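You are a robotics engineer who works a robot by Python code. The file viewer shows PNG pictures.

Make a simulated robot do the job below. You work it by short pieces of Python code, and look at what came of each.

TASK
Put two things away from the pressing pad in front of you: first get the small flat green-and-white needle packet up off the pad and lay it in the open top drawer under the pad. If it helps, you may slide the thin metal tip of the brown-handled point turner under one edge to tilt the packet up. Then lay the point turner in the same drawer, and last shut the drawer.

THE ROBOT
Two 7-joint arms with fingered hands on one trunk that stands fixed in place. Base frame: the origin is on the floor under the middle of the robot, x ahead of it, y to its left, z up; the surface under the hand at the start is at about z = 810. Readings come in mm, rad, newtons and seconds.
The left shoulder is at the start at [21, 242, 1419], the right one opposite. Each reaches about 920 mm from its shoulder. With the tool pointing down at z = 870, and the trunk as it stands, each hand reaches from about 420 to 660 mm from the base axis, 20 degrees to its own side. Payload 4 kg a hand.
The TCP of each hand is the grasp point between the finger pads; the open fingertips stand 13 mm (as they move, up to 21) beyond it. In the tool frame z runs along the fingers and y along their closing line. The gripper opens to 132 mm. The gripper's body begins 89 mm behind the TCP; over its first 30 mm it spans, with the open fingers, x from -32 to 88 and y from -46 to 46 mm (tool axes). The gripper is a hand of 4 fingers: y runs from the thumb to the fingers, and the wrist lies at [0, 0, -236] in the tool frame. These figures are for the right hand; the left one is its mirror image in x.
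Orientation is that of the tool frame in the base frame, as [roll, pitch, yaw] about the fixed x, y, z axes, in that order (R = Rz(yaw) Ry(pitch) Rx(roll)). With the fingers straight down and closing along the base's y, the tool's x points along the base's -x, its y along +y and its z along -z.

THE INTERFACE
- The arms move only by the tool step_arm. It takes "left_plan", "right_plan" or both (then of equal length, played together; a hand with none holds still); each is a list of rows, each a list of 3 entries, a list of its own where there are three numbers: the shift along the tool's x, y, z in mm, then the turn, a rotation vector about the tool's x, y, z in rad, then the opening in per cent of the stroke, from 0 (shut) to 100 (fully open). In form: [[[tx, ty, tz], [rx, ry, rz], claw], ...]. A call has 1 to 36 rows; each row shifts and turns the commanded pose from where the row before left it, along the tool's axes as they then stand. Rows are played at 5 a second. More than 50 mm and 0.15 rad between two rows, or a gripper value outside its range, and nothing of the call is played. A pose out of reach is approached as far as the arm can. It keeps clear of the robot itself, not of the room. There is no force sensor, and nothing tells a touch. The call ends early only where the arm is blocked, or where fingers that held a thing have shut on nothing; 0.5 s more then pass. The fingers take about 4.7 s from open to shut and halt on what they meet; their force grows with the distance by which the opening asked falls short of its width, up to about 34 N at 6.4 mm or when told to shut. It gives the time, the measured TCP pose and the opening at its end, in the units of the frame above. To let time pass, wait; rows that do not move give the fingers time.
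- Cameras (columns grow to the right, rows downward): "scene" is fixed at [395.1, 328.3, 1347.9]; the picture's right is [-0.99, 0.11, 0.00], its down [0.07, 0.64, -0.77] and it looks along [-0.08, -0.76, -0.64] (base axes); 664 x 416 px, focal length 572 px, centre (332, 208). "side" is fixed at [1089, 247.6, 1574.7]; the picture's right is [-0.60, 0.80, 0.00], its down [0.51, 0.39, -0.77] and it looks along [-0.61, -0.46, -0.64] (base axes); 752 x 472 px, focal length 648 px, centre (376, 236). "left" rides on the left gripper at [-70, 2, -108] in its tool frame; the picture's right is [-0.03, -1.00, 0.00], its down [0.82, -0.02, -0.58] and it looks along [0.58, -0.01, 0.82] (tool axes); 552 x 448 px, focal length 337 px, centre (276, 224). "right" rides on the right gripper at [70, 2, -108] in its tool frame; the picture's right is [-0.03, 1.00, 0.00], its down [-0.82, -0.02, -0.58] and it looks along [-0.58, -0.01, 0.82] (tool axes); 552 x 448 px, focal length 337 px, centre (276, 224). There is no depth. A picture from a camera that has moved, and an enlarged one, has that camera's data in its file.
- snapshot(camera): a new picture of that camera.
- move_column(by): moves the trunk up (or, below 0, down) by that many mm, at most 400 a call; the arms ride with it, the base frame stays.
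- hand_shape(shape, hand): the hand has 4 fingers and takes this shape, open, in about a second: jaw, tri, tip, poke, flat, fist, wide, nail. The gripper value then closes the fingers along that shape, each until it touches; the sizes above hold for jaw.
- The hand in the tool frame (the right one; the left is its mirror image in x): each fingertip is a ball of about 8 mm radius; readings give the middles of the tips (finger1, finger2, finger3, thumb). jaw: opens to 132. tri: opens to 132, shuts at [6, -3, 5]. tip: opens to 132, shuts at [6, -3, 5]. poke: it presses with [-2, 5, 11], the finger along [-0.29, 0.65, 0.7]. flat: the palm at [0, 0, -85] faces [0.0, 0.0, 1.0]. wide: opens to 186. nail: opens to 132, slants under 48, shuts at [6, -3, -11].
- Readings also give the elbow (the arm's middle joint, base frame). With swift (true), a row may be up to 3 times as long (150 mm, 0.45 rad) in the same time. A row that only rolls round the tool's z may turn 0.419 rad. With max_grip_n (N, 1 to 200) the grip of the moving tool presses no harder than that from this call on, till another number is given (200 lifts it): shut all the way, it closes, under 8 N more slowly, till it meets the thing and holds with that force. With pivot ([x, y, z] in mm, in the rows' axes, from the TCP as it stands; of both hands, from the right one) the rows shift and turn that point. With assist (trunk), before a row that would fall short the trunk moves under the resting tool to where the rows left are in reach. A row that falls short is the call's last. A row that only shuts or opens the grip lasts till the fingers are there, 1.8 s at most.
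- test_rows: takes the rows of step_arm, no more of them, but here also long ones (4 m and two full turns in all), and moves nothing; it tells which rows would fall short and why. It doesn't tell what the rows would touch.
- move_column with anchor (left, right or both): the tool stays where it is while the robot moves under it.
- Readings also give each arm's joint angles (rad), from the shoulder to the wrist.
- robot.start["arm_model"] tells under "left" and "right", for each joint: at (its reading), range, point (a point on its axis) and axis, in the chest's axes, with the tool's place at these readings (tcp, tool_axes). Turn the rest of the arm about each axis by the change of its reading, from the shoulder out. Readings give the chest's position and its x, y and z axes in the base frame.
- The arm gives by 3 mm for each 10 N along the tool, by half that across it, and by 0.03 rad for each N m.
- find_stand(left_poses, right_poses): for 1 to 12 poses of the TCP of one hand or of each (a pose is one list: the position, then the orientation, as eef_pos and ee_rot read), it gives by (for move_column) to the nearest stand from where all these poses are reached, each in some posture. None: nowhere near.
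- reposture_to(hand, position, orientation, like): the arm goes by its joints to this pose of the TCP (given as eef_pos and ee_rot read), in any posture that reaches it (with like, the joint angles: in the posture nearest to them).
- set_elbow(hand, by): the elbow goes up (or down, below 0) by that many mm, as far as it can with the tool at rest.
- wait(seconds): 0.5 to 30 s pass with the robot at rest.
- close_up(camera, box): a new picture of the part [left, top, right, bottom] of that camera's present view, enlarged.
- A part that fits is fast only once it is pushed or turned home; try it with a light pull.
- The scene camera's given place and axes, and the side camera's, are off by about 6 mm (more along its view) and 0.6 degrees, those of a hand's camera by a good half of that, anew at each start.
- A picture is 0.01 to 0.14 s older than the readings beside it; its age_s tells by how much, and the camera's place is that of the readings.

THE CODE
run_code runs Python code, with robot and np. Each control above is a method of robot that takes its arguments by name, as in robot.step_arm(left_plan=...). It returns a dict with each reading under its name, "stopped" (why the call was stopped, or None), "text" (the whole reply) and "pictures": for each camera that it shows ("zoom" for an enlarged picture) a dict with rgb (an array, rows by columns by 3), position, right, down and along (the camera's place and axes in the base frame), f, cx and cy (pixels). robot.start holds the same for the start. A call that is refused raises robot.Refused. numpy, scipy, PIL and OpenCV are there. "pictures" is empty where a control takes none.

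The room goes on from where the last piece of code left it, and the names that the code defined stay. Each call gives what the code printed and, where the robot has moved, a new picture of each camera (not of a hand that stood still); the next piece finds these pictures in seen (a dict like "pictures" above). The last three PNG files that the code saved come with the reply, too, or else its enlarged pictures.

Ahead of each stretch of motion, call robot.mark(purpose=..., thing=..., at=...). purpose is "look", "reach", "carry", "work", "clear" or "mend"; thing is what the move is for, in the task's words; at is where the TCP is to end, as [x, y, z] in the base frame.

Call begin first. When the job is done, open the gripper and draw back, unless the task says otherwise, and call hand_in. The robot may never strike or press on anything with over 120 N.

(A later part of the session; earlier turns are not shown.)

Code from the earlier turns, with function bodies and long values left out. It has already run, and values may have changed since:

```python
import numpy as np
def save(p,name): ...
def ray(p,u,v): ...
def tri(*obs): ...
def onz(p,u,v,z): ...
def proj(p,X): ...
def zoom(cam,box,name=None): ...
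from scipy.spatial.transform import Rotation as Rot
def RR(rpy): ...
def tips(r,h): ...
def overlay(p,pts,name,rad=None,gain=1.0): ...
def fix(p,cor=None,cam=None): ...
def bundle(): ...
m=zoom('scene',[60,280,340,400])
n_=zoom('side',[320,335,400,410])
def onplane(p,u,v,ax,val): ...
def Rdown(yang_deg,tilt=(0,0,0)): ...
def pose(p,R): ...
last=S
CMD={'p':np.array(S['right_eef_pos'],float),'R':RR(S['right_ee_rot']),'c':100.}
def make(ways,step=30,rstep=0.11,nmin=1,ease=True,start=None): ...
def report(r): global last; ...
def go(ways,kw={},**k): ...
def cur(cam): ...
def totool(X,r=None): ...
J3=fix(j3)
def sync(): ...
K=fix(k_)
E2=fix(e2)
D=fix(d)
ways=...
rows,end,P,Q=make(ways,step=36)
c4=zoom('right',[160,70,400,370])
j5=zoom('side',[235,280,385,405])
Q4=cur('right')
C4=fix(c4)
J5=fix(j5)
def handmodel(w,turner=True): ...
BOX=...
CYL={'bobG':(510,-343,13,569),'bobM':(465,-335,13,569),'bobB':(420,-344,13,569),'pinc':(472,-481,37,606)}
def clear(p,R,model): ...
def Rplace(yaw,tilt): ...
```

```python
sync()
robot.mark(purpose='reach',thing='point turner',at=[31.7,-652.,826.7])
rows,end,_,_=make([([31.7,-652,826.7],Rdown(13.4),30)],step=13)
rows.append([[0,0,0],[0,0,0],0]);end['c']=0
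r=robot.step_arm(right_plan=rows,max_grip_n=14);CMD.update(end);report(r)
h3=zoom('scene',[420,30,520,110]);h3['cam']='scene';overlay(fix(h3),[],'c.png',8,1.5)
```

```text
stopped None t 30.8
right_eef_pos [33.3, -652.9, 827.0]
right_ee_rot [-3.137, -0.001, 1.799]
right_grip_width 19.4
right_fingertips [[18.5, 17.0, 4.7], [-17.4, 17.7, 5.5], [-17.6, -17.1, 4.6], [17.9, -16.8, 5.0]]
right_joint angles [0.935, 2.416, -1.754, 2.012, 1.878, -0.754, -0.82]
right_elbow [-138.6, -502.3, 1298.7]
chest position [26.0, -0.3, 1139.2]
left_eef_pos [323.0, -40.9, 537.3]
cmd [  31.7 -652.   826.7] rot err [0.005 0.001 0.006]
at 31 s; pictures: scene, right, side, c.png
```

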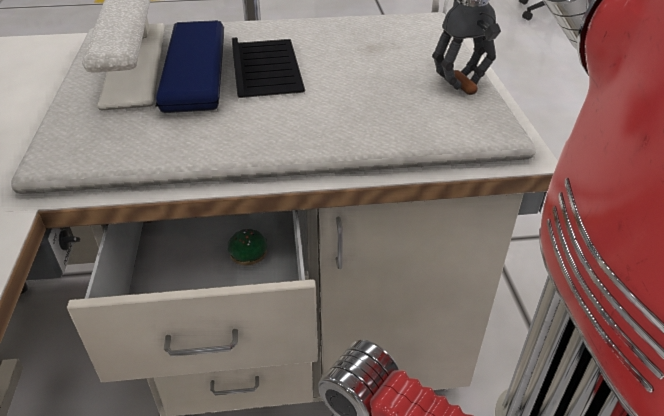

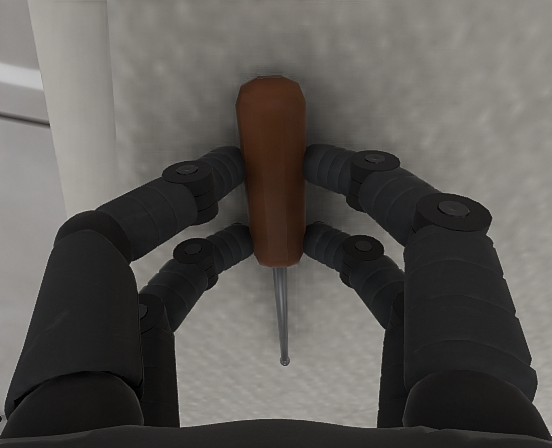

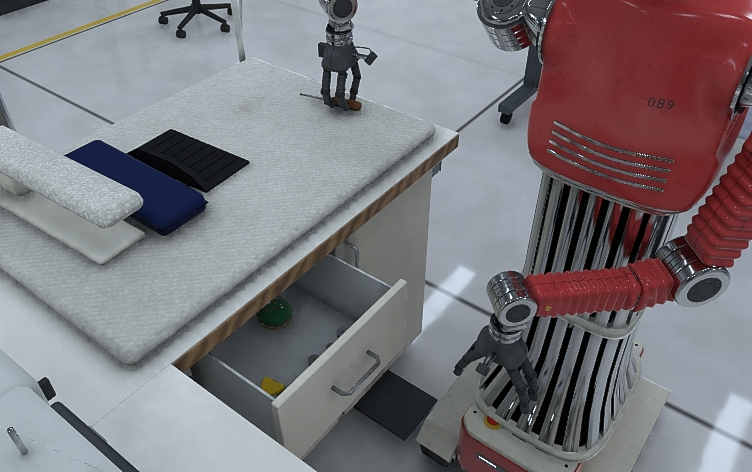

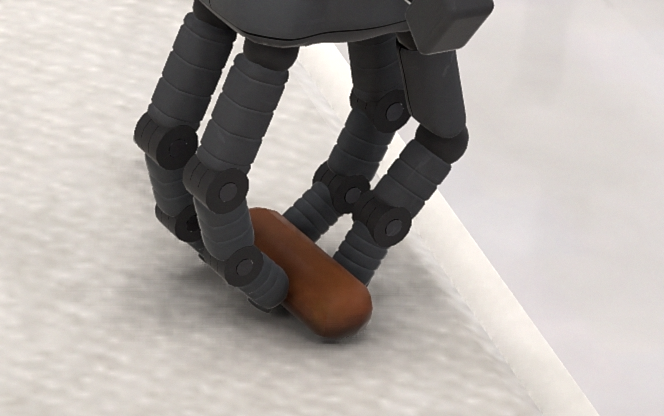

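```python
sync()
w1=[([38,-648,862],Rdown(13.4),0),([290,-505,875],Rdown(50),0),([480,-348,858],Rplace(-10,2),0),([534,-322,800],Rplace(-4,6),0),([538,-326,715],Rplace(-5,10),0),([540,-350,645],Rplace(-10,18),0),([541,-400,599],Rplace(-15,21),0)]
rows,end,P,Q=make(w1,step=29)
print(len(rows))
for p,R in zip(P,Q): print(p.round(0),clear(p,R,handmodel(21)))
print(robot.test_rows(right_plan=rows)['text'])
print(clear(np.array([541,-408,575]),Rplace(-15,21),handmodel(33)))
```

```text
33
[  34. -652.  839.] {'pad': (13, 'T')}
[  37. -649.  860.] {}
[  45. -643.  864.] {}
[  59. -634.  867.] {}
[  79. -623.  869.] {}
[ 104. -609.  871.] {}
[ 132. -595.  872.] {}
[ 162. -579.  873.] {}
[ 193. -562.  874.] {}
[ 224. -545.  875.] {}
[ 253. -528.  875.] {}
[ 280. -512.  875.] {}
[ 303. -495.  875.] {}
[ 326. -477.  874.] {}
[ 349. -458.  874.] {}
[ 372. -437.  872.] {}
[ 394. -417.  871.] {}
[ 416. -397.  868.] {}
[ 437. -379.  866.] {}
[ 458. -363.  862.] {}
[ 478. -349.  858.] {}
[ 500. -337.  848.] {}
[ 522. -327.  826.] {}
[ 534. -322.  801.] {}
[ 536. -322.  775.] {}
[ 537. -324.  746.] {'table': (16, 'finger')}
[ 538. -326.  716.] {'table': (12, 'finger'), 'panel': (20, 'finger')}
[ 539. -331.  688.] {'table': (10, 'finger'), 'innerfront': (12, 'finger'), 'panel': (17, 'finger')}
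[ 540. -342.  661.] {'table': (16, 'finger'), 'innerfront': (19, 'finger'), 'panel': (22, 'palm')}
[ 540. -355.  637.] {'table': (15, 'palm'), 'innerfront': (23, 'palm'), 'panel': (22, 'palm')}
[ 541. -374.  617.] {'table': (5, 'palm')}
[ 541. -391.  605.] {'table': (3, 'palm'), 'bobG': (23, 'finger')}
[ 541. -400.  599.] {'table': (7, 'flange'), 'bobG': (24, 'finger')}
every row is in reach
right fingertips at the last pose, as now bent (base frame): [[526.0, -378.0, 588.0], [561.0, -386.0, 587.0], [553.0, -418.0, 600.0], [518.0, -409.0, 600.0]]
{'table': (7, 'flange'), 'packet': (13, 'finger'), 'chalk': (12, 'finger'), 'bobG': (11, 'finger'), 'pinc': (19, 'finger')}
at 31 s; pictures: scene, side
```

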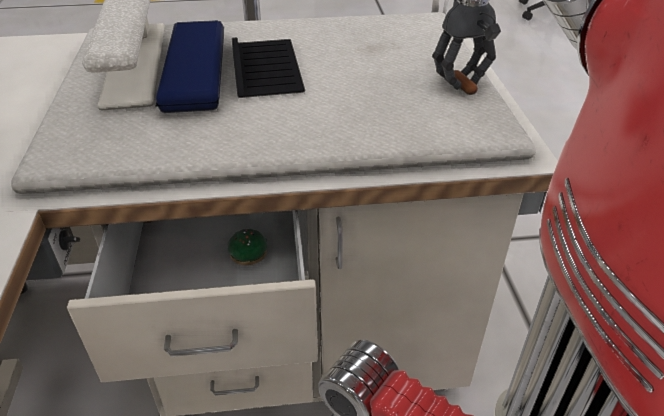

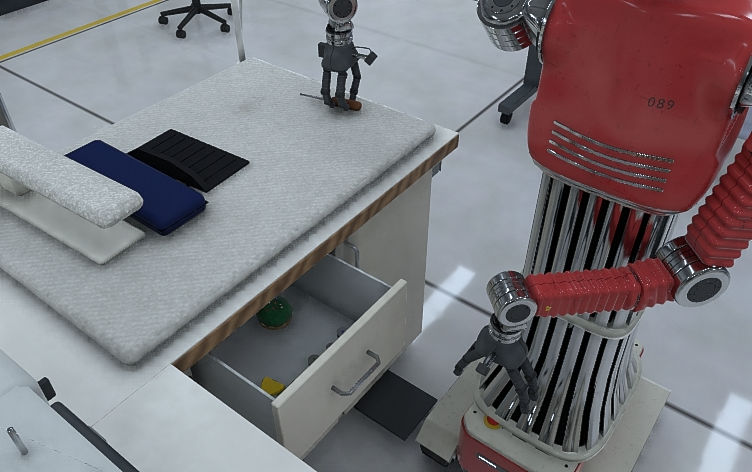

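```python
robot.mark(purpose='carry',thing='point turner',at=[541.,-407.,575.])
r=go(w1[:4],step=32)
```

```text
23 rows
stopped None t 36.0
right_eef_pos [531.7, -318.9, 799.9]
right_ee_rot [-3.034, -0.003, 3.079]
right_grip_width 19.4
right_fingertips [[18.5, 17.0, 4.7], [-17.4, 17.7, 5.5], [-17.6, -17.1, 4.6], [17.9, -16.8, 5.0]]
right_joint angles [1.077, 0.826, -1.014, 1.676, 1.114, -1.775, -0.806]
right_elbow [269.1, -482.1, 1003.2]
chest position [27.1, -0.8, 1139.5]
left_eef_pos [323.3, -40.9, 537.2]
cmd [ 534. -322.  800.] rot err [ 0.003  0.002 -0.007]
at 36 s; pictures: scene, right, side
```

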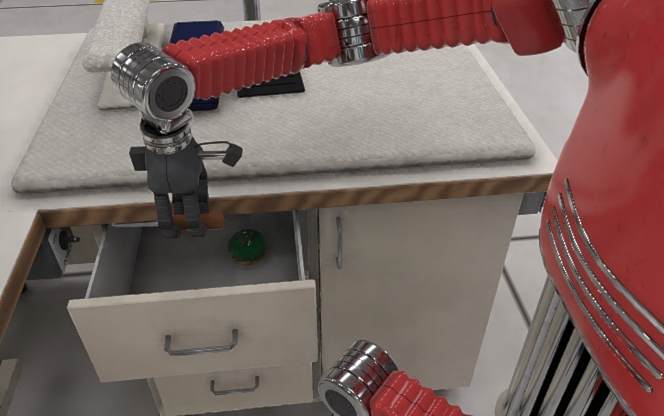

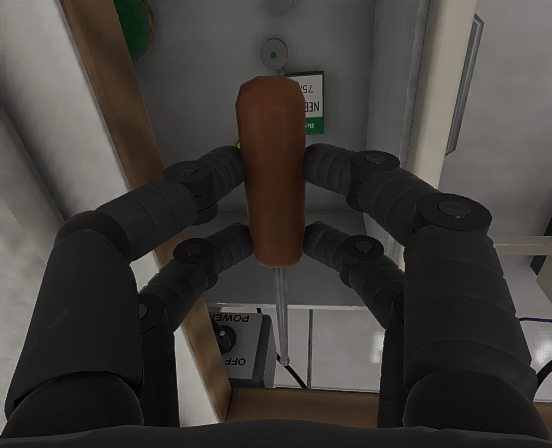

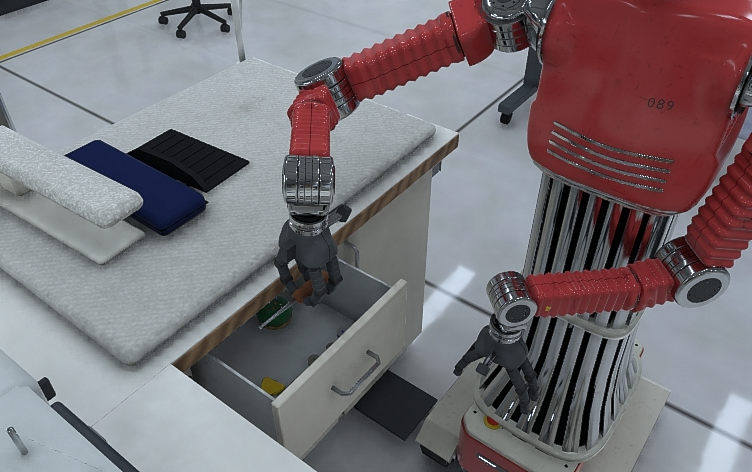

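```python
sync();CMD['R']=Rot.from_matrix(np.array([CMD['R'],Rplace(-4,6)])).mean().as_matrix()
w2=[([537,-325,715],Rplace(-5,10),0),([540,-345,645],Rplace(-10,19),0),([541,-368,610],Rplace(-14,22),0),([541,-401,588],Rplace(-15,22.5),0)]
rows,end,P,Q=make(w2,step=20)
for p,R in zip(P,Q): print(p.round(0),clear(p,R,handmodel(21)))
robot.mark(purpose='carry',thing='point turner',at=[541.,-407.,574.])
r=go(w2,step=20)
q=robot.snapshot(camera='right')['pictures']['right'];overlay(q,[],'a.png',gain=2.4)
j4=zoom('side',[215,255,375,400]);j4['cam']='side';overlay(j4,[],'b.png',gain=2.0)
```

```text
[ 532. -319.  793.] {}
[ 533. -319.  779.] {}
[ 534. -321.  759.] {'table': (24, 'finger')}
[ 536. -322.  739.] {'table': (15, 'finger')}
[ 537. -324.  720.] {'table': (13, 'finger'), 'panel': (21, 'finger')}
[ 538. -327.  700.] {'table': (12, 'finger'), 'innerfront': (17, 'finger'), 'panel': (13, 'finger')}
[ 539. -332.  681.] {'table': (13, 'finger'), 'innerfront': (10, 'finger'), 'panel': (16, 'finger')}
[ 539. -338.  662.] {'table': (18, 'finger'), 'innerfront': (15, 'finger'), 'panel': (18, 'palm')}
[ 540. -346.  644.] {'table': (24, 'finger'), 'innerfront': (15, 'palm'), 'panel': (14, 'palm')}
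[ 541. -355.  626.] {'table': (22, 'palm'), 'innerfront': (15, 'palm'), 'panel': (18, 'palm')}
[ 541. -367.  611.] {'table': (18, 'palm'), 'innerfront': (22, 'palm'), 'bobG': (21, 'finger')}
[ 541. -382.  598.] {'table': (15, 'palm'), 'packet': (19, 'finger'), 'bobG': (13, 'finger')}
[ 541. -394.  591.] {'table': (17, 'palm'), 'packet': (19, 'finger'), 'chalk': (21, 'finger'), 'bobG': (15, 'finger')}
[ 541. -401.  588.] {'table': (13, 'flange'), 'packet': (21, 'finger'), 'chalk': (19, 'finger'), 'bobG': (16, 'finger')}
14 rows
stopped None t 39.2
right_eef_pos [542.4, -400.6, 589.1]
right_ee_rot [-2.755, 0.004, 2.884]
right_grip_width 19.7
right_fingertips [[18.5, 17.0, 4.7], [-17.4, 17.7, 5.5], [-17.6, -17.1, 4.6], [17.9, -16.8, 5.0]]
right_joint angles [0.922, 0.595, -1.187, 1.061, 0.77, -1.475, -0.808]
right_elbow [278.6, -418.4, 935.0]
chest position [27.4, -0.7, 1139.4]
left_eef_pos [323.4, -40.8, 537.1]
cmd [ 541. -401.  588.] rot err [-0.006 -0.005 -0.002]
at 39 s; pictures: scene, right, side, a.png, b.png
```

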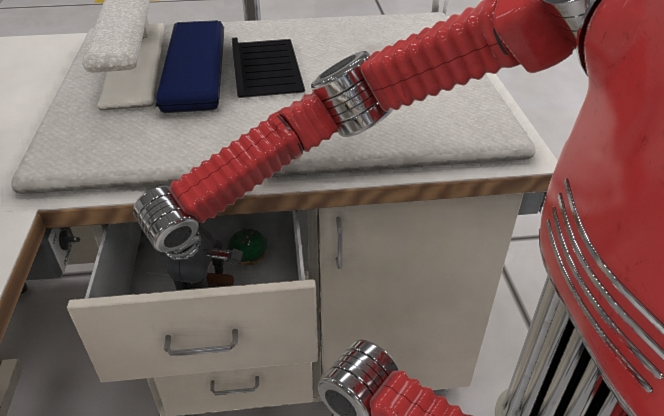

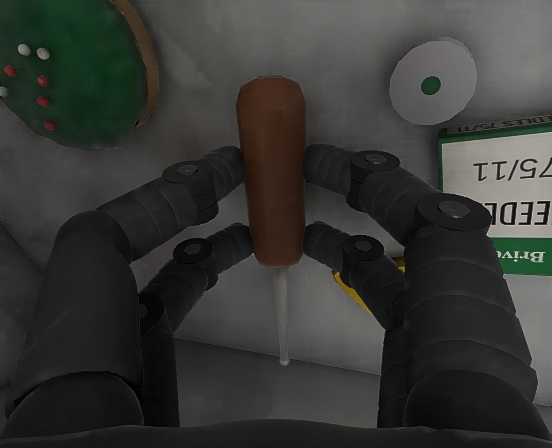

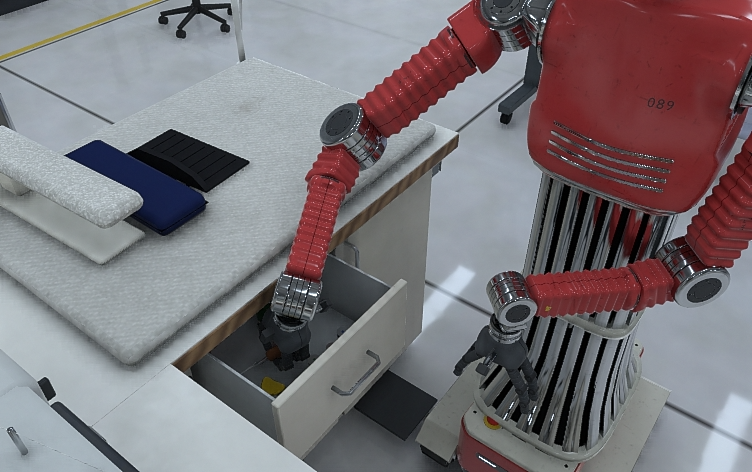

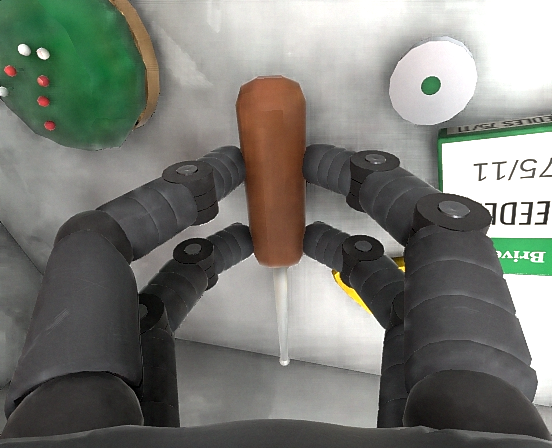

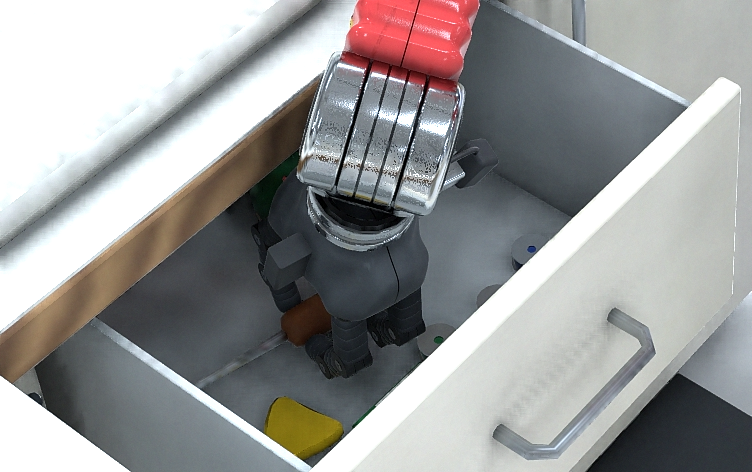

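```python
sync()
robot.mark(purpose='carry',thing='point turner',at=[542.,-405.,575.5])
rows,end,_,_=make([([542,-405,575.5],Rplace(-15,21.5),0)],step=5,ease=False)
print(clear(end['p'],end['R'],handmodel(32)))
rows.append([[0,0,0],[0,0,0],24]);end['c']=24
r=robot.step_arm(right_plan=rows);CMD.update(end);report(r)
q=robot.snapshot(camera='right')['pictures']['right'];overlay(q,[],'a.png',gain=2.4)
j4=zoom('side',[215,255,375,400]);j4['cam']='side';overlay(j4,[],'b.png',gain=2.0)
```

```text
{'table': (11, 'flange'), 'packet': (11, 'finger'), 'chalk': (11, 'finger'), 'bobG': (10, 'finger'), 'pinc': (23, 'finger')}
stopped None t 41.2
right_eef_pos [542.3, -405.7, 574.7]
right_ee_rot [-2.763, 0.001, 2.871]
right_grip_width 30.5
right_fingertips [[17.8, 22.8, 4.6], [-17.8, 22.9, 5.7], [-17.6, -22.2, 5.2], [18.2, -22.0, 3.9]]
right_joint angles [0.909, 0.579, -1.183, 1.007, 0.77, -1.436, -0.824]
right_elbow [280.5, -412.7, 931.3]
chest position [27.0, -0.6, 1139.5]
left_eef_pos [323.2, -40.8, 537.2]
cmd [ 542.  -405.   575.5] rot err [0.003 0.002 0.009]
at 41 s; pictures: scene, right, side, a.png, b.png
```

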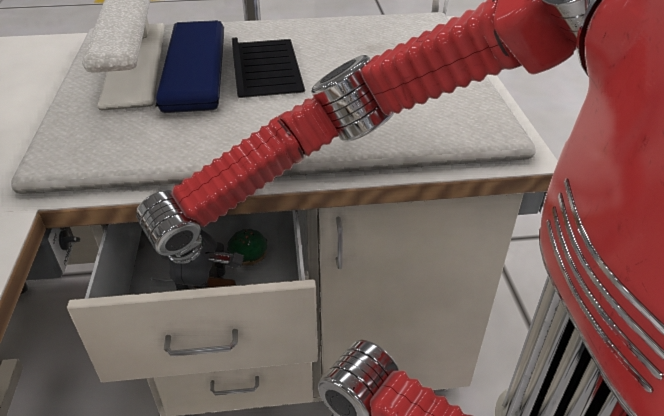

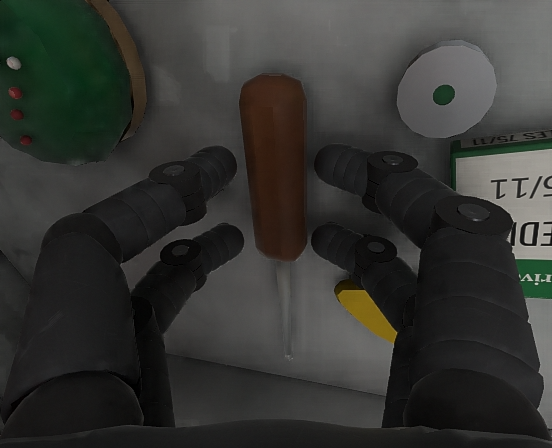

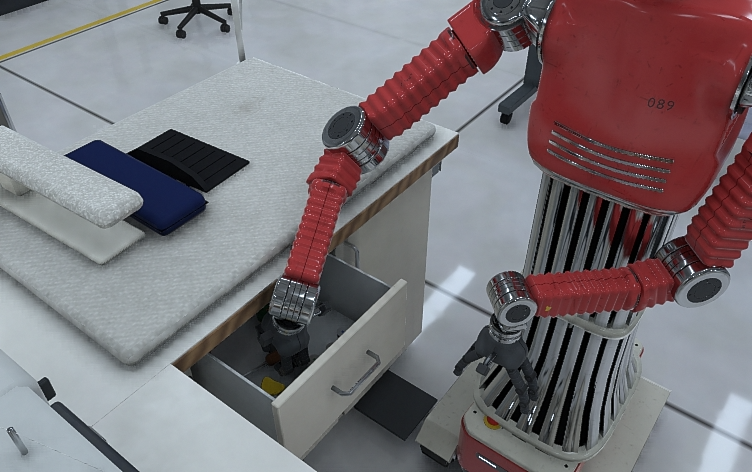

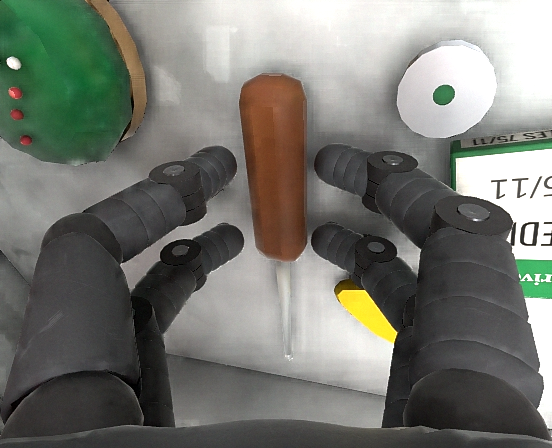

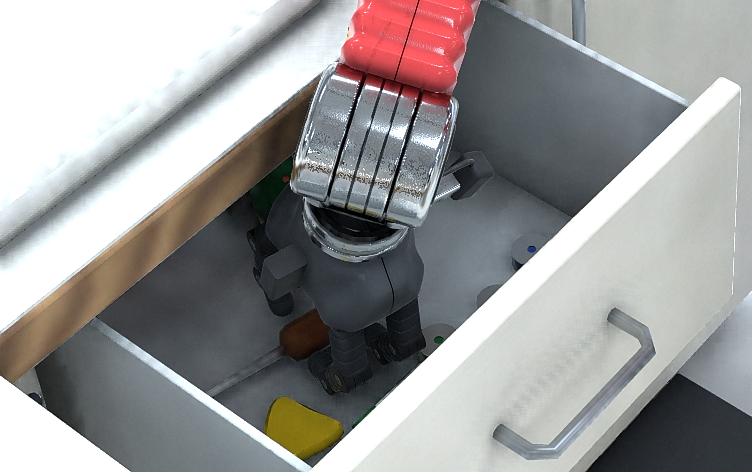

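```python
sync()
BOX['handle']=([478,-229,643],[590,-191,656]);
w3=[([544,-398,597],Rplace(-15,21.5),24),([542,-368,614],Rplace(-14,22),24),([540,-345,648],Rplace(-10,19),18),([537,-326,715],Rplace(-5,13),8),([535,-292,770],Rplace(0,22),0),([534,-220,766],Rplace(0,38),0),([534,-192,725],Rplace(0,50),0),([534,-199,694],Rplace(0,55),0)]
rows,end,P,Q=make(w3,step=22)
for p,R,rw in zip(P,Q,rows): print(p.round(0),round(rw[2]),clear(p,R,handmodel(rw[2]*1.32+3,False)))
print(robot.test_rows(right_plan=rows)['text'])
rows2,end2,P2,Q2_=make([([534,-385,694],Rplace(0,55),0)],step=40,ease=False,start=end)
print(robot.test_rows(right_plan=rows+rows2)['text'])
print(clear(np.array([534,-380,694]),Rplace(0,55),handmodel(2,False)))
```

```text
[ 543. -404.  583.] 24 {'table': (10, 'flange'), 'packet': (14, 'finger'), 'chalk': (13, 'finger'), 'bobG': (13, 'finger'), 'pinc': (23, 'finger')}
[ 544. -399.  596.] 24 {'table': (11, 'flange'), 'packet': (21, 'finger'), 'chalk': (19, 'finger'), 'bobG': (18, 'finger')}
[ 543. -381.  607.] 24 {'table': (8, 'palm'), 'packet': (21, 'finger'), 'bobG': (17, 'finger')}
[ 542. -363.  619.] 23 {'table': (19, 'palm'), 'innerfront': (19, 'palm'), 'panel': (24, 'palm')}
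[ 541. -351.  637.] 20 {'table': (22, 'palm'), 'innerfront': (16, 'palm'), 'panel': (15, 'palm')}
[ 540. -342.  656.] 17 {'table': (20, 'finger'), 'innerfront': (16, 'finger'), 'panel': (16, 'palm')}
[ 539. -336.  677.] 14 {'table': (13, 'finger'), 'innerfront': (14, 'finger'), 'panel': (19, 'finger')}
[ 538. -331.  698.] 11 {'table': (11, 'finger'), 'innerfront': (16, 'finger'), 'panel': (17, 'finger')}
[ 537. -325.  718.] 8 {'table': (18, 'finger'), 'panel': (18, 'finger')}
[ 536. -316.  741.] 5 {}
[ 535. -304.  762.] 2 {}
[ 535. -290.  770.] 0 {}
[ 535. -270.  770.] 0 {'panel': (23, 'finger')}
[ 534. -245.  768.] 0 {'panel': (17, 'finger')}
[ 534. -224.  767.] 0 {'panel': (17, 'finger')}
[ 534. -208.  758.] 0 {'panel': (20, 'finger')}
[ 534. -195.  737.] 0 {'panel': (16, 'finger')}
[ 534. -192.  716.] 0 {'panel': (18, 'finger')}
[ 534. -196.  702.] 0 {'panel': (15, 'finger')}
[ 534. -199.  694.] 0 {'panel': (11, 'finger'), 'handle': (18, 'finger')}
every row is in reach
right fingertips at the last pose, as now bent (base frame): [[514.0, -189.0, 672.0], [550.0, -189.0, 671.0], [550.0, -215.0, 708.0], [514.0, -215.0, 708.0]]
every row is in reach
right fingertips at the last pose, as now bent (base frame): [[515.0, -375.0, 672.0], [551.0, -375.0, 671.0], [552.0, -401.0, 708.0], [516.0, -401.0, 708.0]]
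{'table': (8, 'finger'), 'innerfront': (10, 'palm'), 'panel': (0, 'palm')}
at 41 s; pictures: scene, side
```

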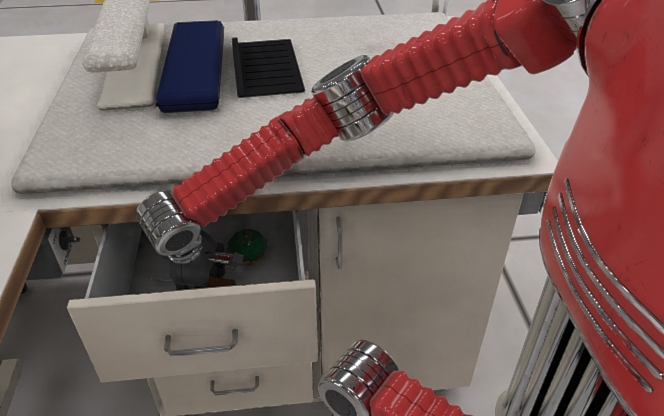

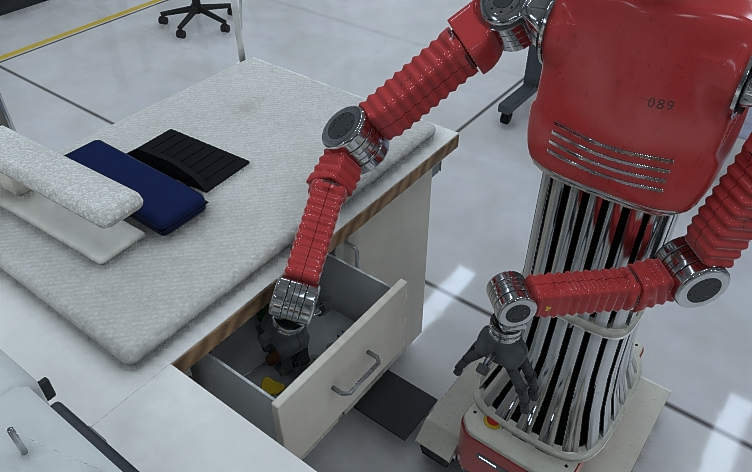

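```python
s1=zoom('scene',[270,190,420,290]);s1['cam']='scene';overlay(s1,[],'a.png',gain=1.8)
s2=zoom('side',[320,160,460,360]);s2['cam']='side';overlay(s2,[],'b.png',gain=1.6)
s3=zoom('scene',[130,170,560,416]);s3['cam']='scene';overlay(s3,[],'c.png',gain=1.6)
```

```text
at 41 s; pictures: a.png, b.png, c.png
```

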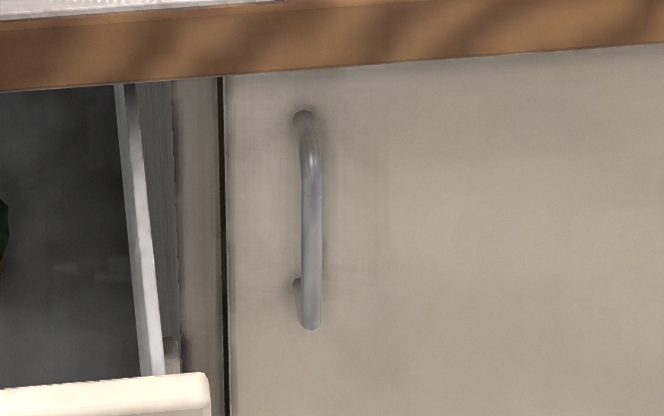

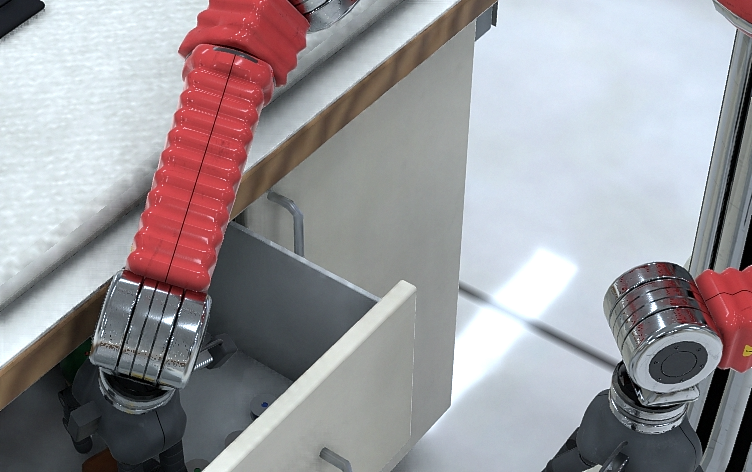

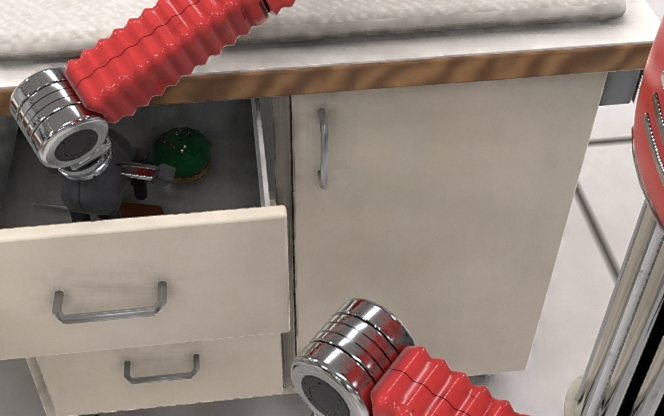

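```python
S1,S2,S3=fix(s1),fix(s2),fix(s3);M_=fix(m)
print('door handle post',tri((S1,303,120),(S2,273,196)))
print('door bottom corner',tri((S3,526,370),(S2,450,405)))
print('lower posts',onplane(M_,361,335,0,584),onplane(M_,467,324,0,484))
print('lower front x+ edge',onplane(M_,207,328,0,707),onplane(M_,216,328,0,707),onplane(M_,238,410,0,707),onplane(M_,247,410,0,707))
```

```text
door handle post (array([ 301.2, -427.4,  682.7]), [0.2, 0.2])
door bottom corner (array([ -34.7, -431. ,   96.7]), [3.5, 3.5])
lower posts [ 584.  -429.2  223.8] [ 484.  -429.7  223.5]
lower front x+ edge [ 707.  -399.5  302.3] [ 707.  -417.8  274.7] [ 707.  -401.4  162.9] [ 707.  -421.2  129.2]
at 41 s; pictures: none, as the robot has not moved
```

```python
N_=fix(n_);print('bar ends',tri((M_,266,268),(N_,312,370)),tri((M_,404,254),(N_,497,172)))
w3=[([544,-398,596],Rplace(-15,22),24),([542,-368,614],Rplace(-14,22),24),([540,-345,648],Rplace(-10,19),18),([537,-326,715],Rplace(-5,13),8),([535,-292,768],Rplace(0,22),0),([534,-220,766],Rplace(0,36),0),([534,-172,712],Rplace(0,49),0),([534,-166,657],Rplace(0,55),0)]
rows,end,P,Q=make(w3,step=22)
for p,R,rw in zip(P,Q,rows): print(p.round(0),round(rw[2]),clear(p,R,handmodel(rw[2]*1.32+3,False)))
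rows2,end2,P2,Q2_=make([([534,-388,656],Rplace(0,55),0)],step=40,ease=False,start=end)
t=robot.test_rows(right_plan=rows+rows2)['text'];print(t)
if 'every row is in reach' in t:
    robot.mark(purpose='clear',thing='point turner',at=[float(x) for x in P[11]])
    r=robot.step_arm(right_plan=rows[:12],max_grip_n=200);CMD.update(p=P[11],R=Q[11],c=rows[11][2]);report(r)
    j4=zoom('side',[215,255,375,400]);j4['cam']='side';overlay(j4,[],'b.png',gain=2.0)
    j6=zoom('scene',[90,200,330,320]);j6['cam']='scene';overlay(j6,[],'c.png',gain=2.0)
```

```text
bar ends (array([ 574.7, -198.7,  647.2]), [0.3, 0.3]) (array([ 490.1, -199. ,  647.5]), [0.4, 0.4])
[ 543. -404.  583.] 24 {'table': (11, 'flange'), 'packet': (14, 'finger'), 'chalk': (13, 'finger'), 'bobG': (12, 'finger'), 'pinc': (23, 'finger')}
[ 544. -398.  596.] 24 {'table': (12, 'palm'), 'packet': (21, 'finger'), 'chalk': (18, 'finger'), 'bobG': (18, 'finger')}
[ 543. -380.  607.] 24 {'table': (9, 'palm'), 'packet': (20, 'finger'), 'bobG': (17, 'finger')}
[ 542. -363.  619.] 23 {'table': (19, 'palm'), 'innerfront': (19, 'palm'), 'panel': (24, 'palm')}
[ 541. -350.  637.] 20 {'table': (22, 'palm'), 'innerfront': (16, 'palm'), 'panel': (15, 'palm')}
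[ 540. -342.  657.] 17 {'table': (19, 'finger'), 'innerfront': (16, 'finger'), 'panel': (16, 'palm')}
[ 539. -336.  677.] 14 {'table': (12, 'finger'), 'innerfront': (14, 'finger'), 'panel': (19, 'finger')}
[ 538. -331.  699.] 10 {'table': (11, 'finger'), 'innerfront': (17, 'finger'), 'panel': (17, 'finger')}
[ 537. -324.  719.] 7 {'table': (19, 'finger'), 'panel': (18, 'finger')}
[ 536. -315.  742.] 5 {}
[ 535. -303.  762.] 2 {}
[ 535. -288.  768.] 0 {}
[ 534. -267.  768.] 0 {'panel': (20, 'finger')}
[ 534. -243.  767.] 0 {'panel': (16, 'finger')}
[ 534. -222.  766.] 0 {'panel': (17, 'finger')}
[ 534. -204.  759.] 0 {'panel': (23, 'finger')}
[ 534. -187.  742.] 0 {}
[ 534. -175.  721.] 0 {}
[ 534. -170.  702.] 0 {}
[ 534. -167.  681.] 0 {'handle': (20, 'finger')}
[ 534. -166.  665.] 0 {'handle': (12, 'finger')}
[ 534. -166.  657.] 0 {'handle': (8, 'finger')}
every row is in reach
right fingertips at the last pose, as now bent (base frame): [[515.0, -377.0, 634.0], [551.0, -378.0, 634.0], [551.0, -404.0, 671.0], [515.0, -404.0, 671.0]]
stopped None t 44.1
right_eef_pos [532.7, -285.9, 769.3]
right_ee_rot [-2.738, -0.002, -3.14]
right_grip_width 0.1
right_fingertips [[17.8, 6.2, 6.5], [-17.9, 7.4, 5.2], [-17.5, -6.1, 6.7], [19.1, -7.8, 5.6]]
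right_joint angles [1.164, 0.658, -1.272, 1.632, 0.922, -1.885, -0.7]
right_elbow [310.1, -435.2, 999.5]
chest position [27.2, -0.7, 1139.3]
left_eef_pos [323.3, -40.9, 537.1]
cmd [ 534.9 -287.9  768. ] rot err [ 0.001  0.001 -0.002]
at 44 s; pictures: scene, right, side, b.png, c.png
```

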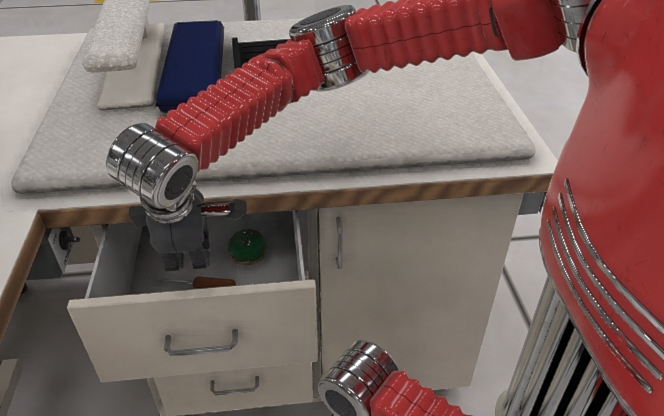

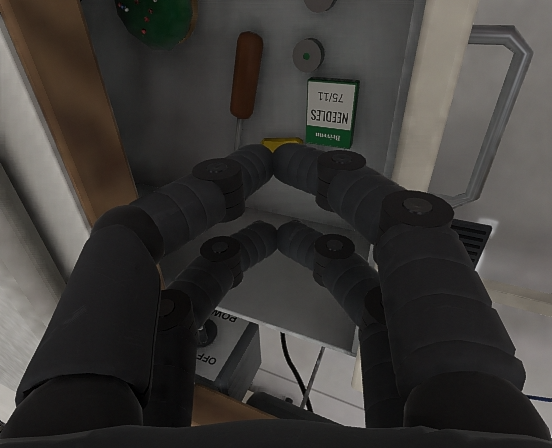

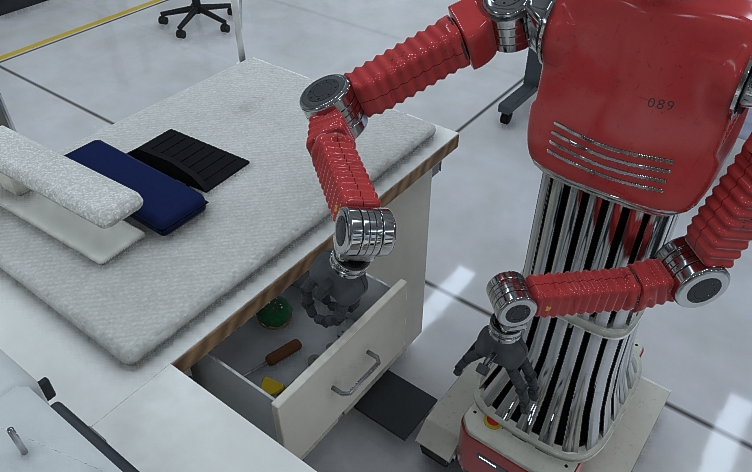

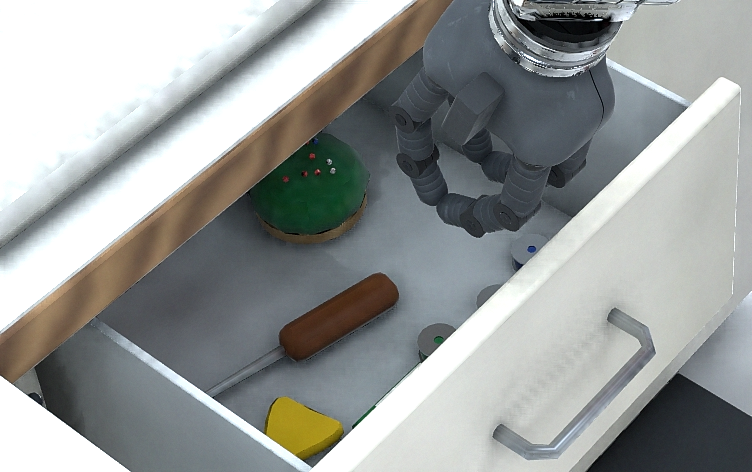

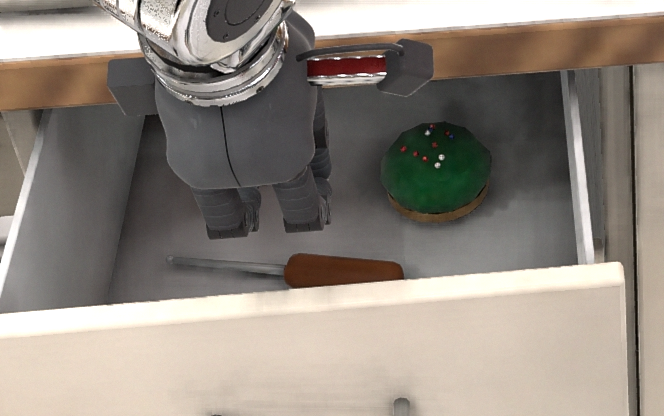

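```python
Q5=cur('right')
print(tri((Q5,523,52),(M_,404,254),(N_,497,172)),tri((Q5,470,198),(M_,266,268),(N_,312,370)))
CMD['p']=np.array(last['right_eef_pos'])
robot.mark(purpose='reach',thing='drawer',at=[532.5,-169.,654.])
r=go([([533,-222,766],Rplace(0,36),0),([532.5,-175,712],Rplace(0,49),0),([532.5,-169,654],Rplace(0,55),0)],step=24)
n2=zoom('side',[305,300,425,410]);n2['cam']='side';overlay(n2,[],'b.png',gain=1.8)
m2=zoom('scene',[120,270,300,390]);m2['cam']='scene';overlay(m2,[],'c.png',gain=1.6)
```

```text
(array([ 489.7, -200. ,  646.3]), [0.5, 0.8, 0.6]) (array([ 575. , -199.6,  646.5]), [1.2, 0.6, 0.8])
11 rows
stopped None t 46.8
right_eef_pos [532.9, -171.6, 654.0]
right_ee_rot [-2.181, -0.004, -3.141]
right_grip_width 0.8
right_fingertips [[17.6, 5.2, 5.3], [-17.5, 5.3, 4.7], [-18.6, -6.6, 4.9], [17.6, -7.9, 4.4]]
right_joint angles [1.225, -0.089, -2.025, 0.77, 1.031, -1.815, -0.506]
right_elbow [355.4, -184.9, 974.8]
chest position [27.2, -0.7, 1139.6]
left_eef_pos [323.4, -40.8, 537.2]
cmd [ 532.5 -169.   654. ] rot err [ 0.001  0.002 -0.004]
at 47 s; pictures: scene, right, side, b.png, c.png
```

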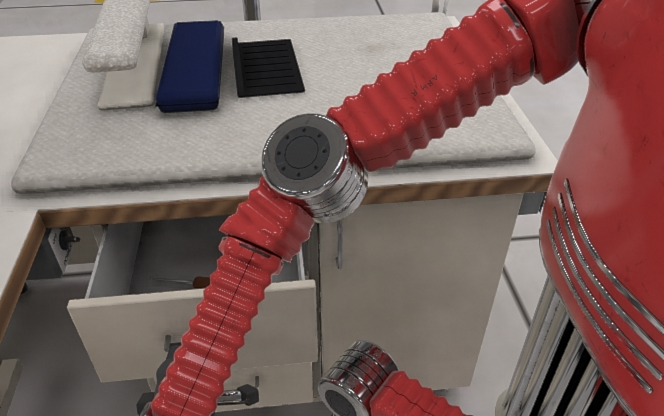

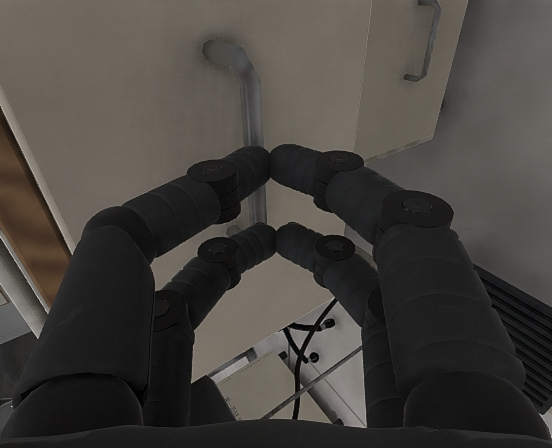

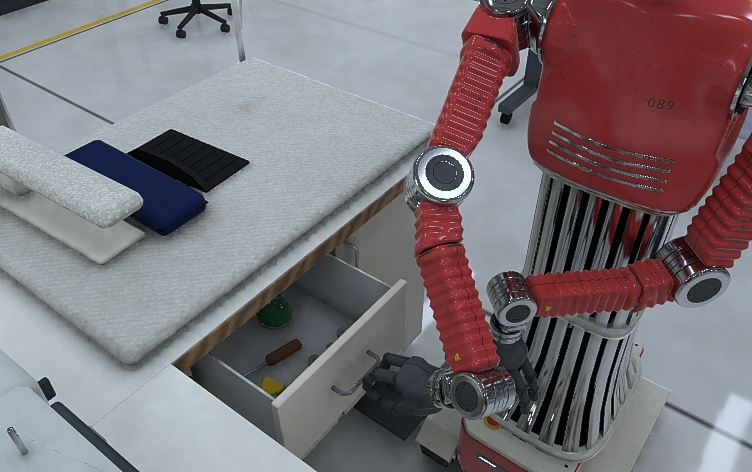

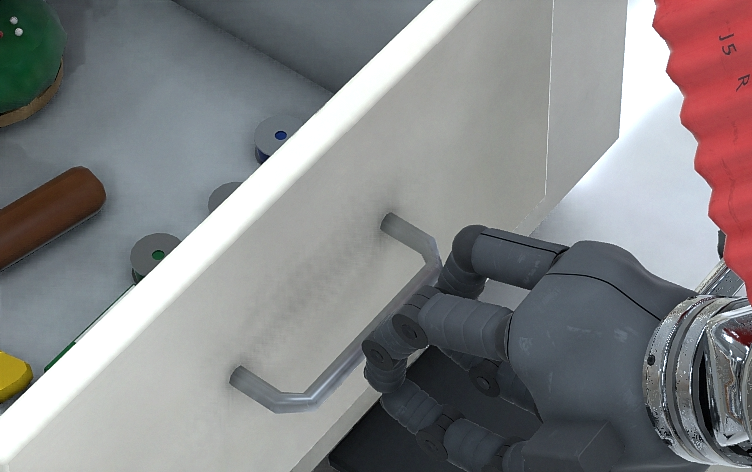

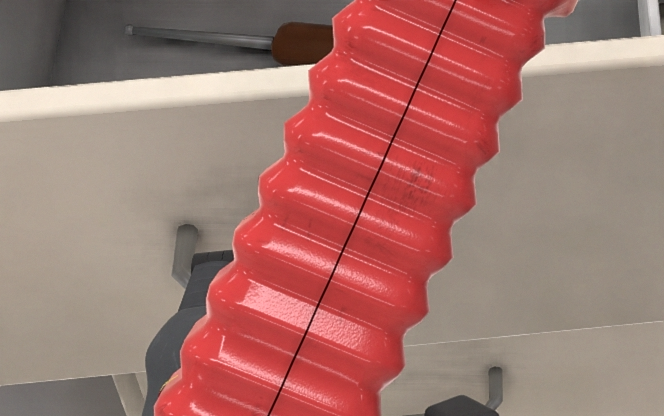

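```python
Q6=cur('right');print(onplane(Q6,252,120,1,-200))
sync()
robot.mark(purpose='work',thing='drawer',at=[532.5,-387.,653.5])
steps=[6,6,6,8,10]+[13]*11+[11,9,6,4,3,2];print(sum(steps))
R=CMD['R'];rows=[[(R.T@np.array([0,-s_,-0.5 if i==0 else 0])).tolist(),[0,0,0],0] for i,s_ in enumerate(steps)]
print(robot.test_rows(right_plan=rows)['text'])
r=robot.step_arm(right_plan=rows);CMD['p']=CMD['p']+[0,-sum(steps),-.5];report(r)
m2=zoom('scene',[80,190,380,380]);m2['cam']='scene';overlay(m2,[],'c.png',gain=1.6)
n2=zoom('side',[170,230,400,440]);n2['cam']='side';overlay(n2,[],'b.png',gain=1.8)
q=robot.snapshot(camera='right')['pictures']['right'];overlay(q,[],'a.png',gain=2.0)
```

```text
[ 506.6 -200.   643.1]
214
every row is in reach
right fingertips at the last pose, as now bent (base frame): [[516.0, -385.0, 644.0], [552.0, -385.0, 643.0], [552.0, -391.0, 653.0], [516.0, -392.0, 655.0]]
stopped None t 51.9
right_eef_pos [534.7, -382.6, 651.3]
right_ee_rot [-2.182, -0.006, -3.137]
right_grip_width 0.0
right_fingertips [[17.9, 3.5, 5.3], [-17.6, 7.7, 4.8], [-18.3, -3.6, 2.7], [18.9, -6.6, 4.7]]
right_joint angles [1.323, 0.401, -2.107, 1.164, 0.948, -1.653, -0.501]
right_elbow [355.8, -359.3, 1008.7]
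chest position [27.1, -0.5, 1140.0]
left_eef_pos [323.3, -40.8, 537.2]
cmd [ 532.9 -385.6  653.5] rot err [-0.001 -0.002 -0.004]
at 52 s; pictures: scene, right, side, c.png, b.png, a.png
```

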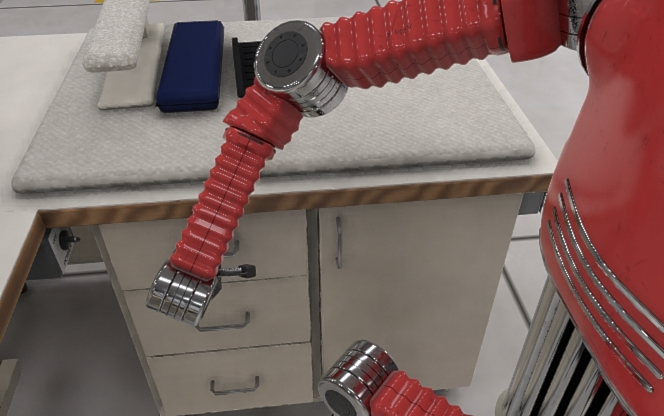

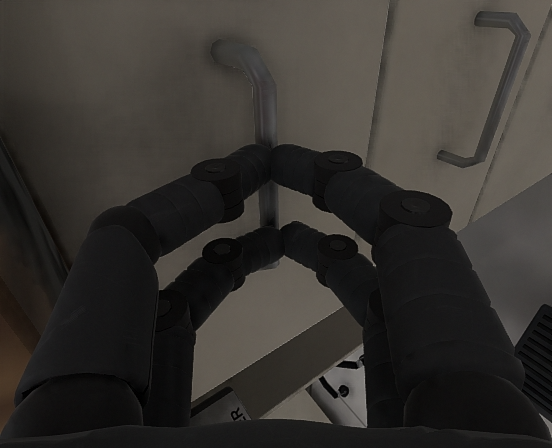

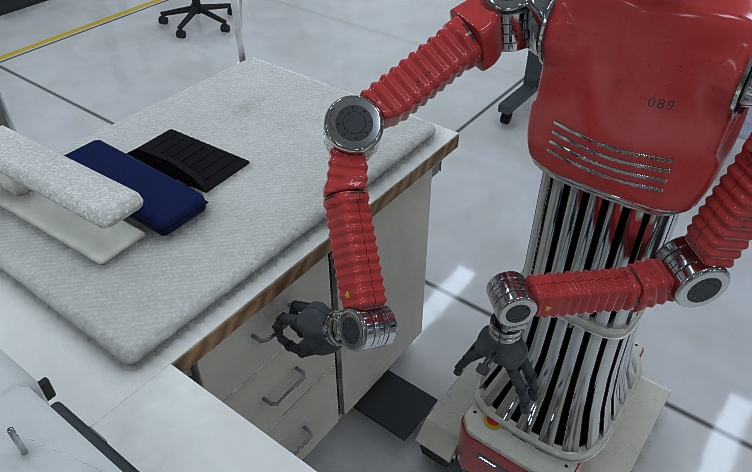

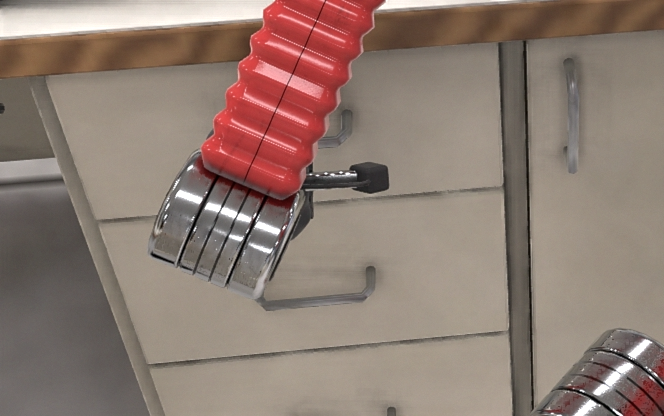

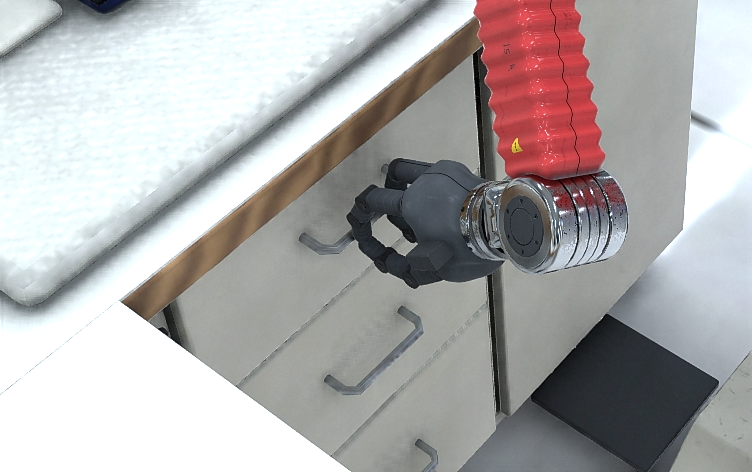

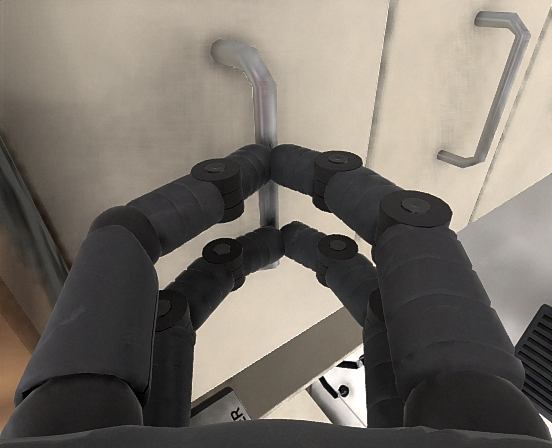

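```python
u1=zoom('scene',[100,272,150,308]);u1['cam']='scene';overlay(u1,[],'a.png',gain=1.8)
u2=zoom('scene',[285,258,335,294]);u2['cam']='scene';overlay(u2,[],'b.png',gain=1.8)
u3=zoom('side',[180,325,320,420]);u3['cam']='side';overlay(u3,[],'c.png',gain=2.0)
U3=fix(u3);N2=fix(n2)
print(onplane(N2,304,238,0,584),onplane(N2,329,380,0,584),onplane(N2,403,310,0,484),onplane(N2,420,443,0,484))
```

```text
[ 584.  -423.1  650.7] [ 584.  -424.7  454.4] [ 484.  -424.5  455.3] [ 484.  -423.7  234.9]
at 52 s; pictures: a.png, b.png, c.png
```

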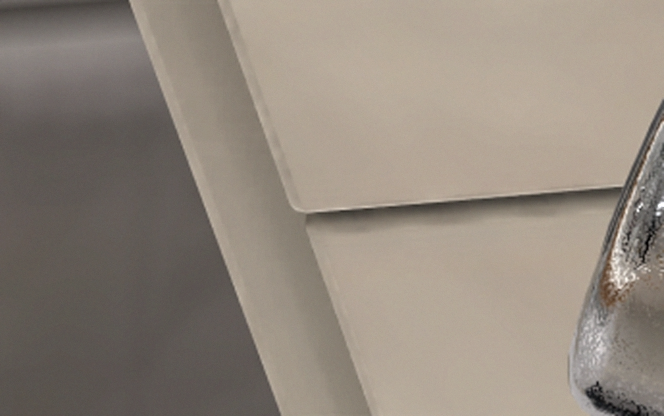

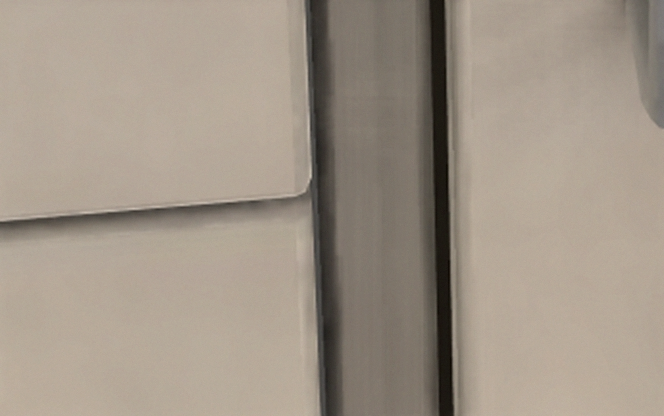

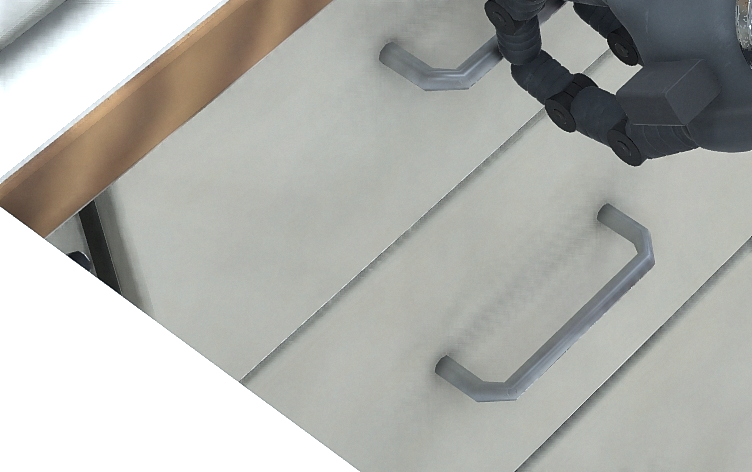

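```python
sync();R=CMD['R']
robot.mark(purpose='work',thing='drawer',at=[534.,-387.5,651.5])
r=robot.step_arm(right_plan=[[(R.T@np.array([0,-s_,0])).tolist(),[0,0,0],0] for s_ in(3,2.5)]);CMD['p']=CMD['p']+[0,-5.5,0];report(r)
u1=zoom('scene',[100,272,150,308]);overlay(u1,[],'a.png',gain=1.8)
u2=zoom('scene',[122,338,172,374]);overlay(u2,[],'b.png',gain=1.8)
u3=zoom('side',[180,325,320,420]);overlay(u3,[],'c.png',gain=2.0)
```

```text
stopped None t 52.8
right_eef_pos [535.0, -385.4, 651.5]
right_ee_rot [-2.182, -0.006, -3.137]
right_grip_width 0.0
right_fingertips [[17.9, 3.5, 5.3], [-17.6, 7.7, 4.8], [-17.9, -2.1, 1.3], [18.5, -5.6, 4.9]]
right_joint angles [1.323, 0.407, -2.107, 1.164, 0.946, -1.649, -0.506]
right_elbow [357.3, -357.5, 1010.4]
chest position [27.2, -0.3, 1138.1]
left_eef_pos [323.2, -40.7, 537.3]
cmd [ 534.7 -388.1  651.3] rot err [0. 0. 0.]
at 53 s; pictures: scene, right, side, a.png, b.png, c.png
```

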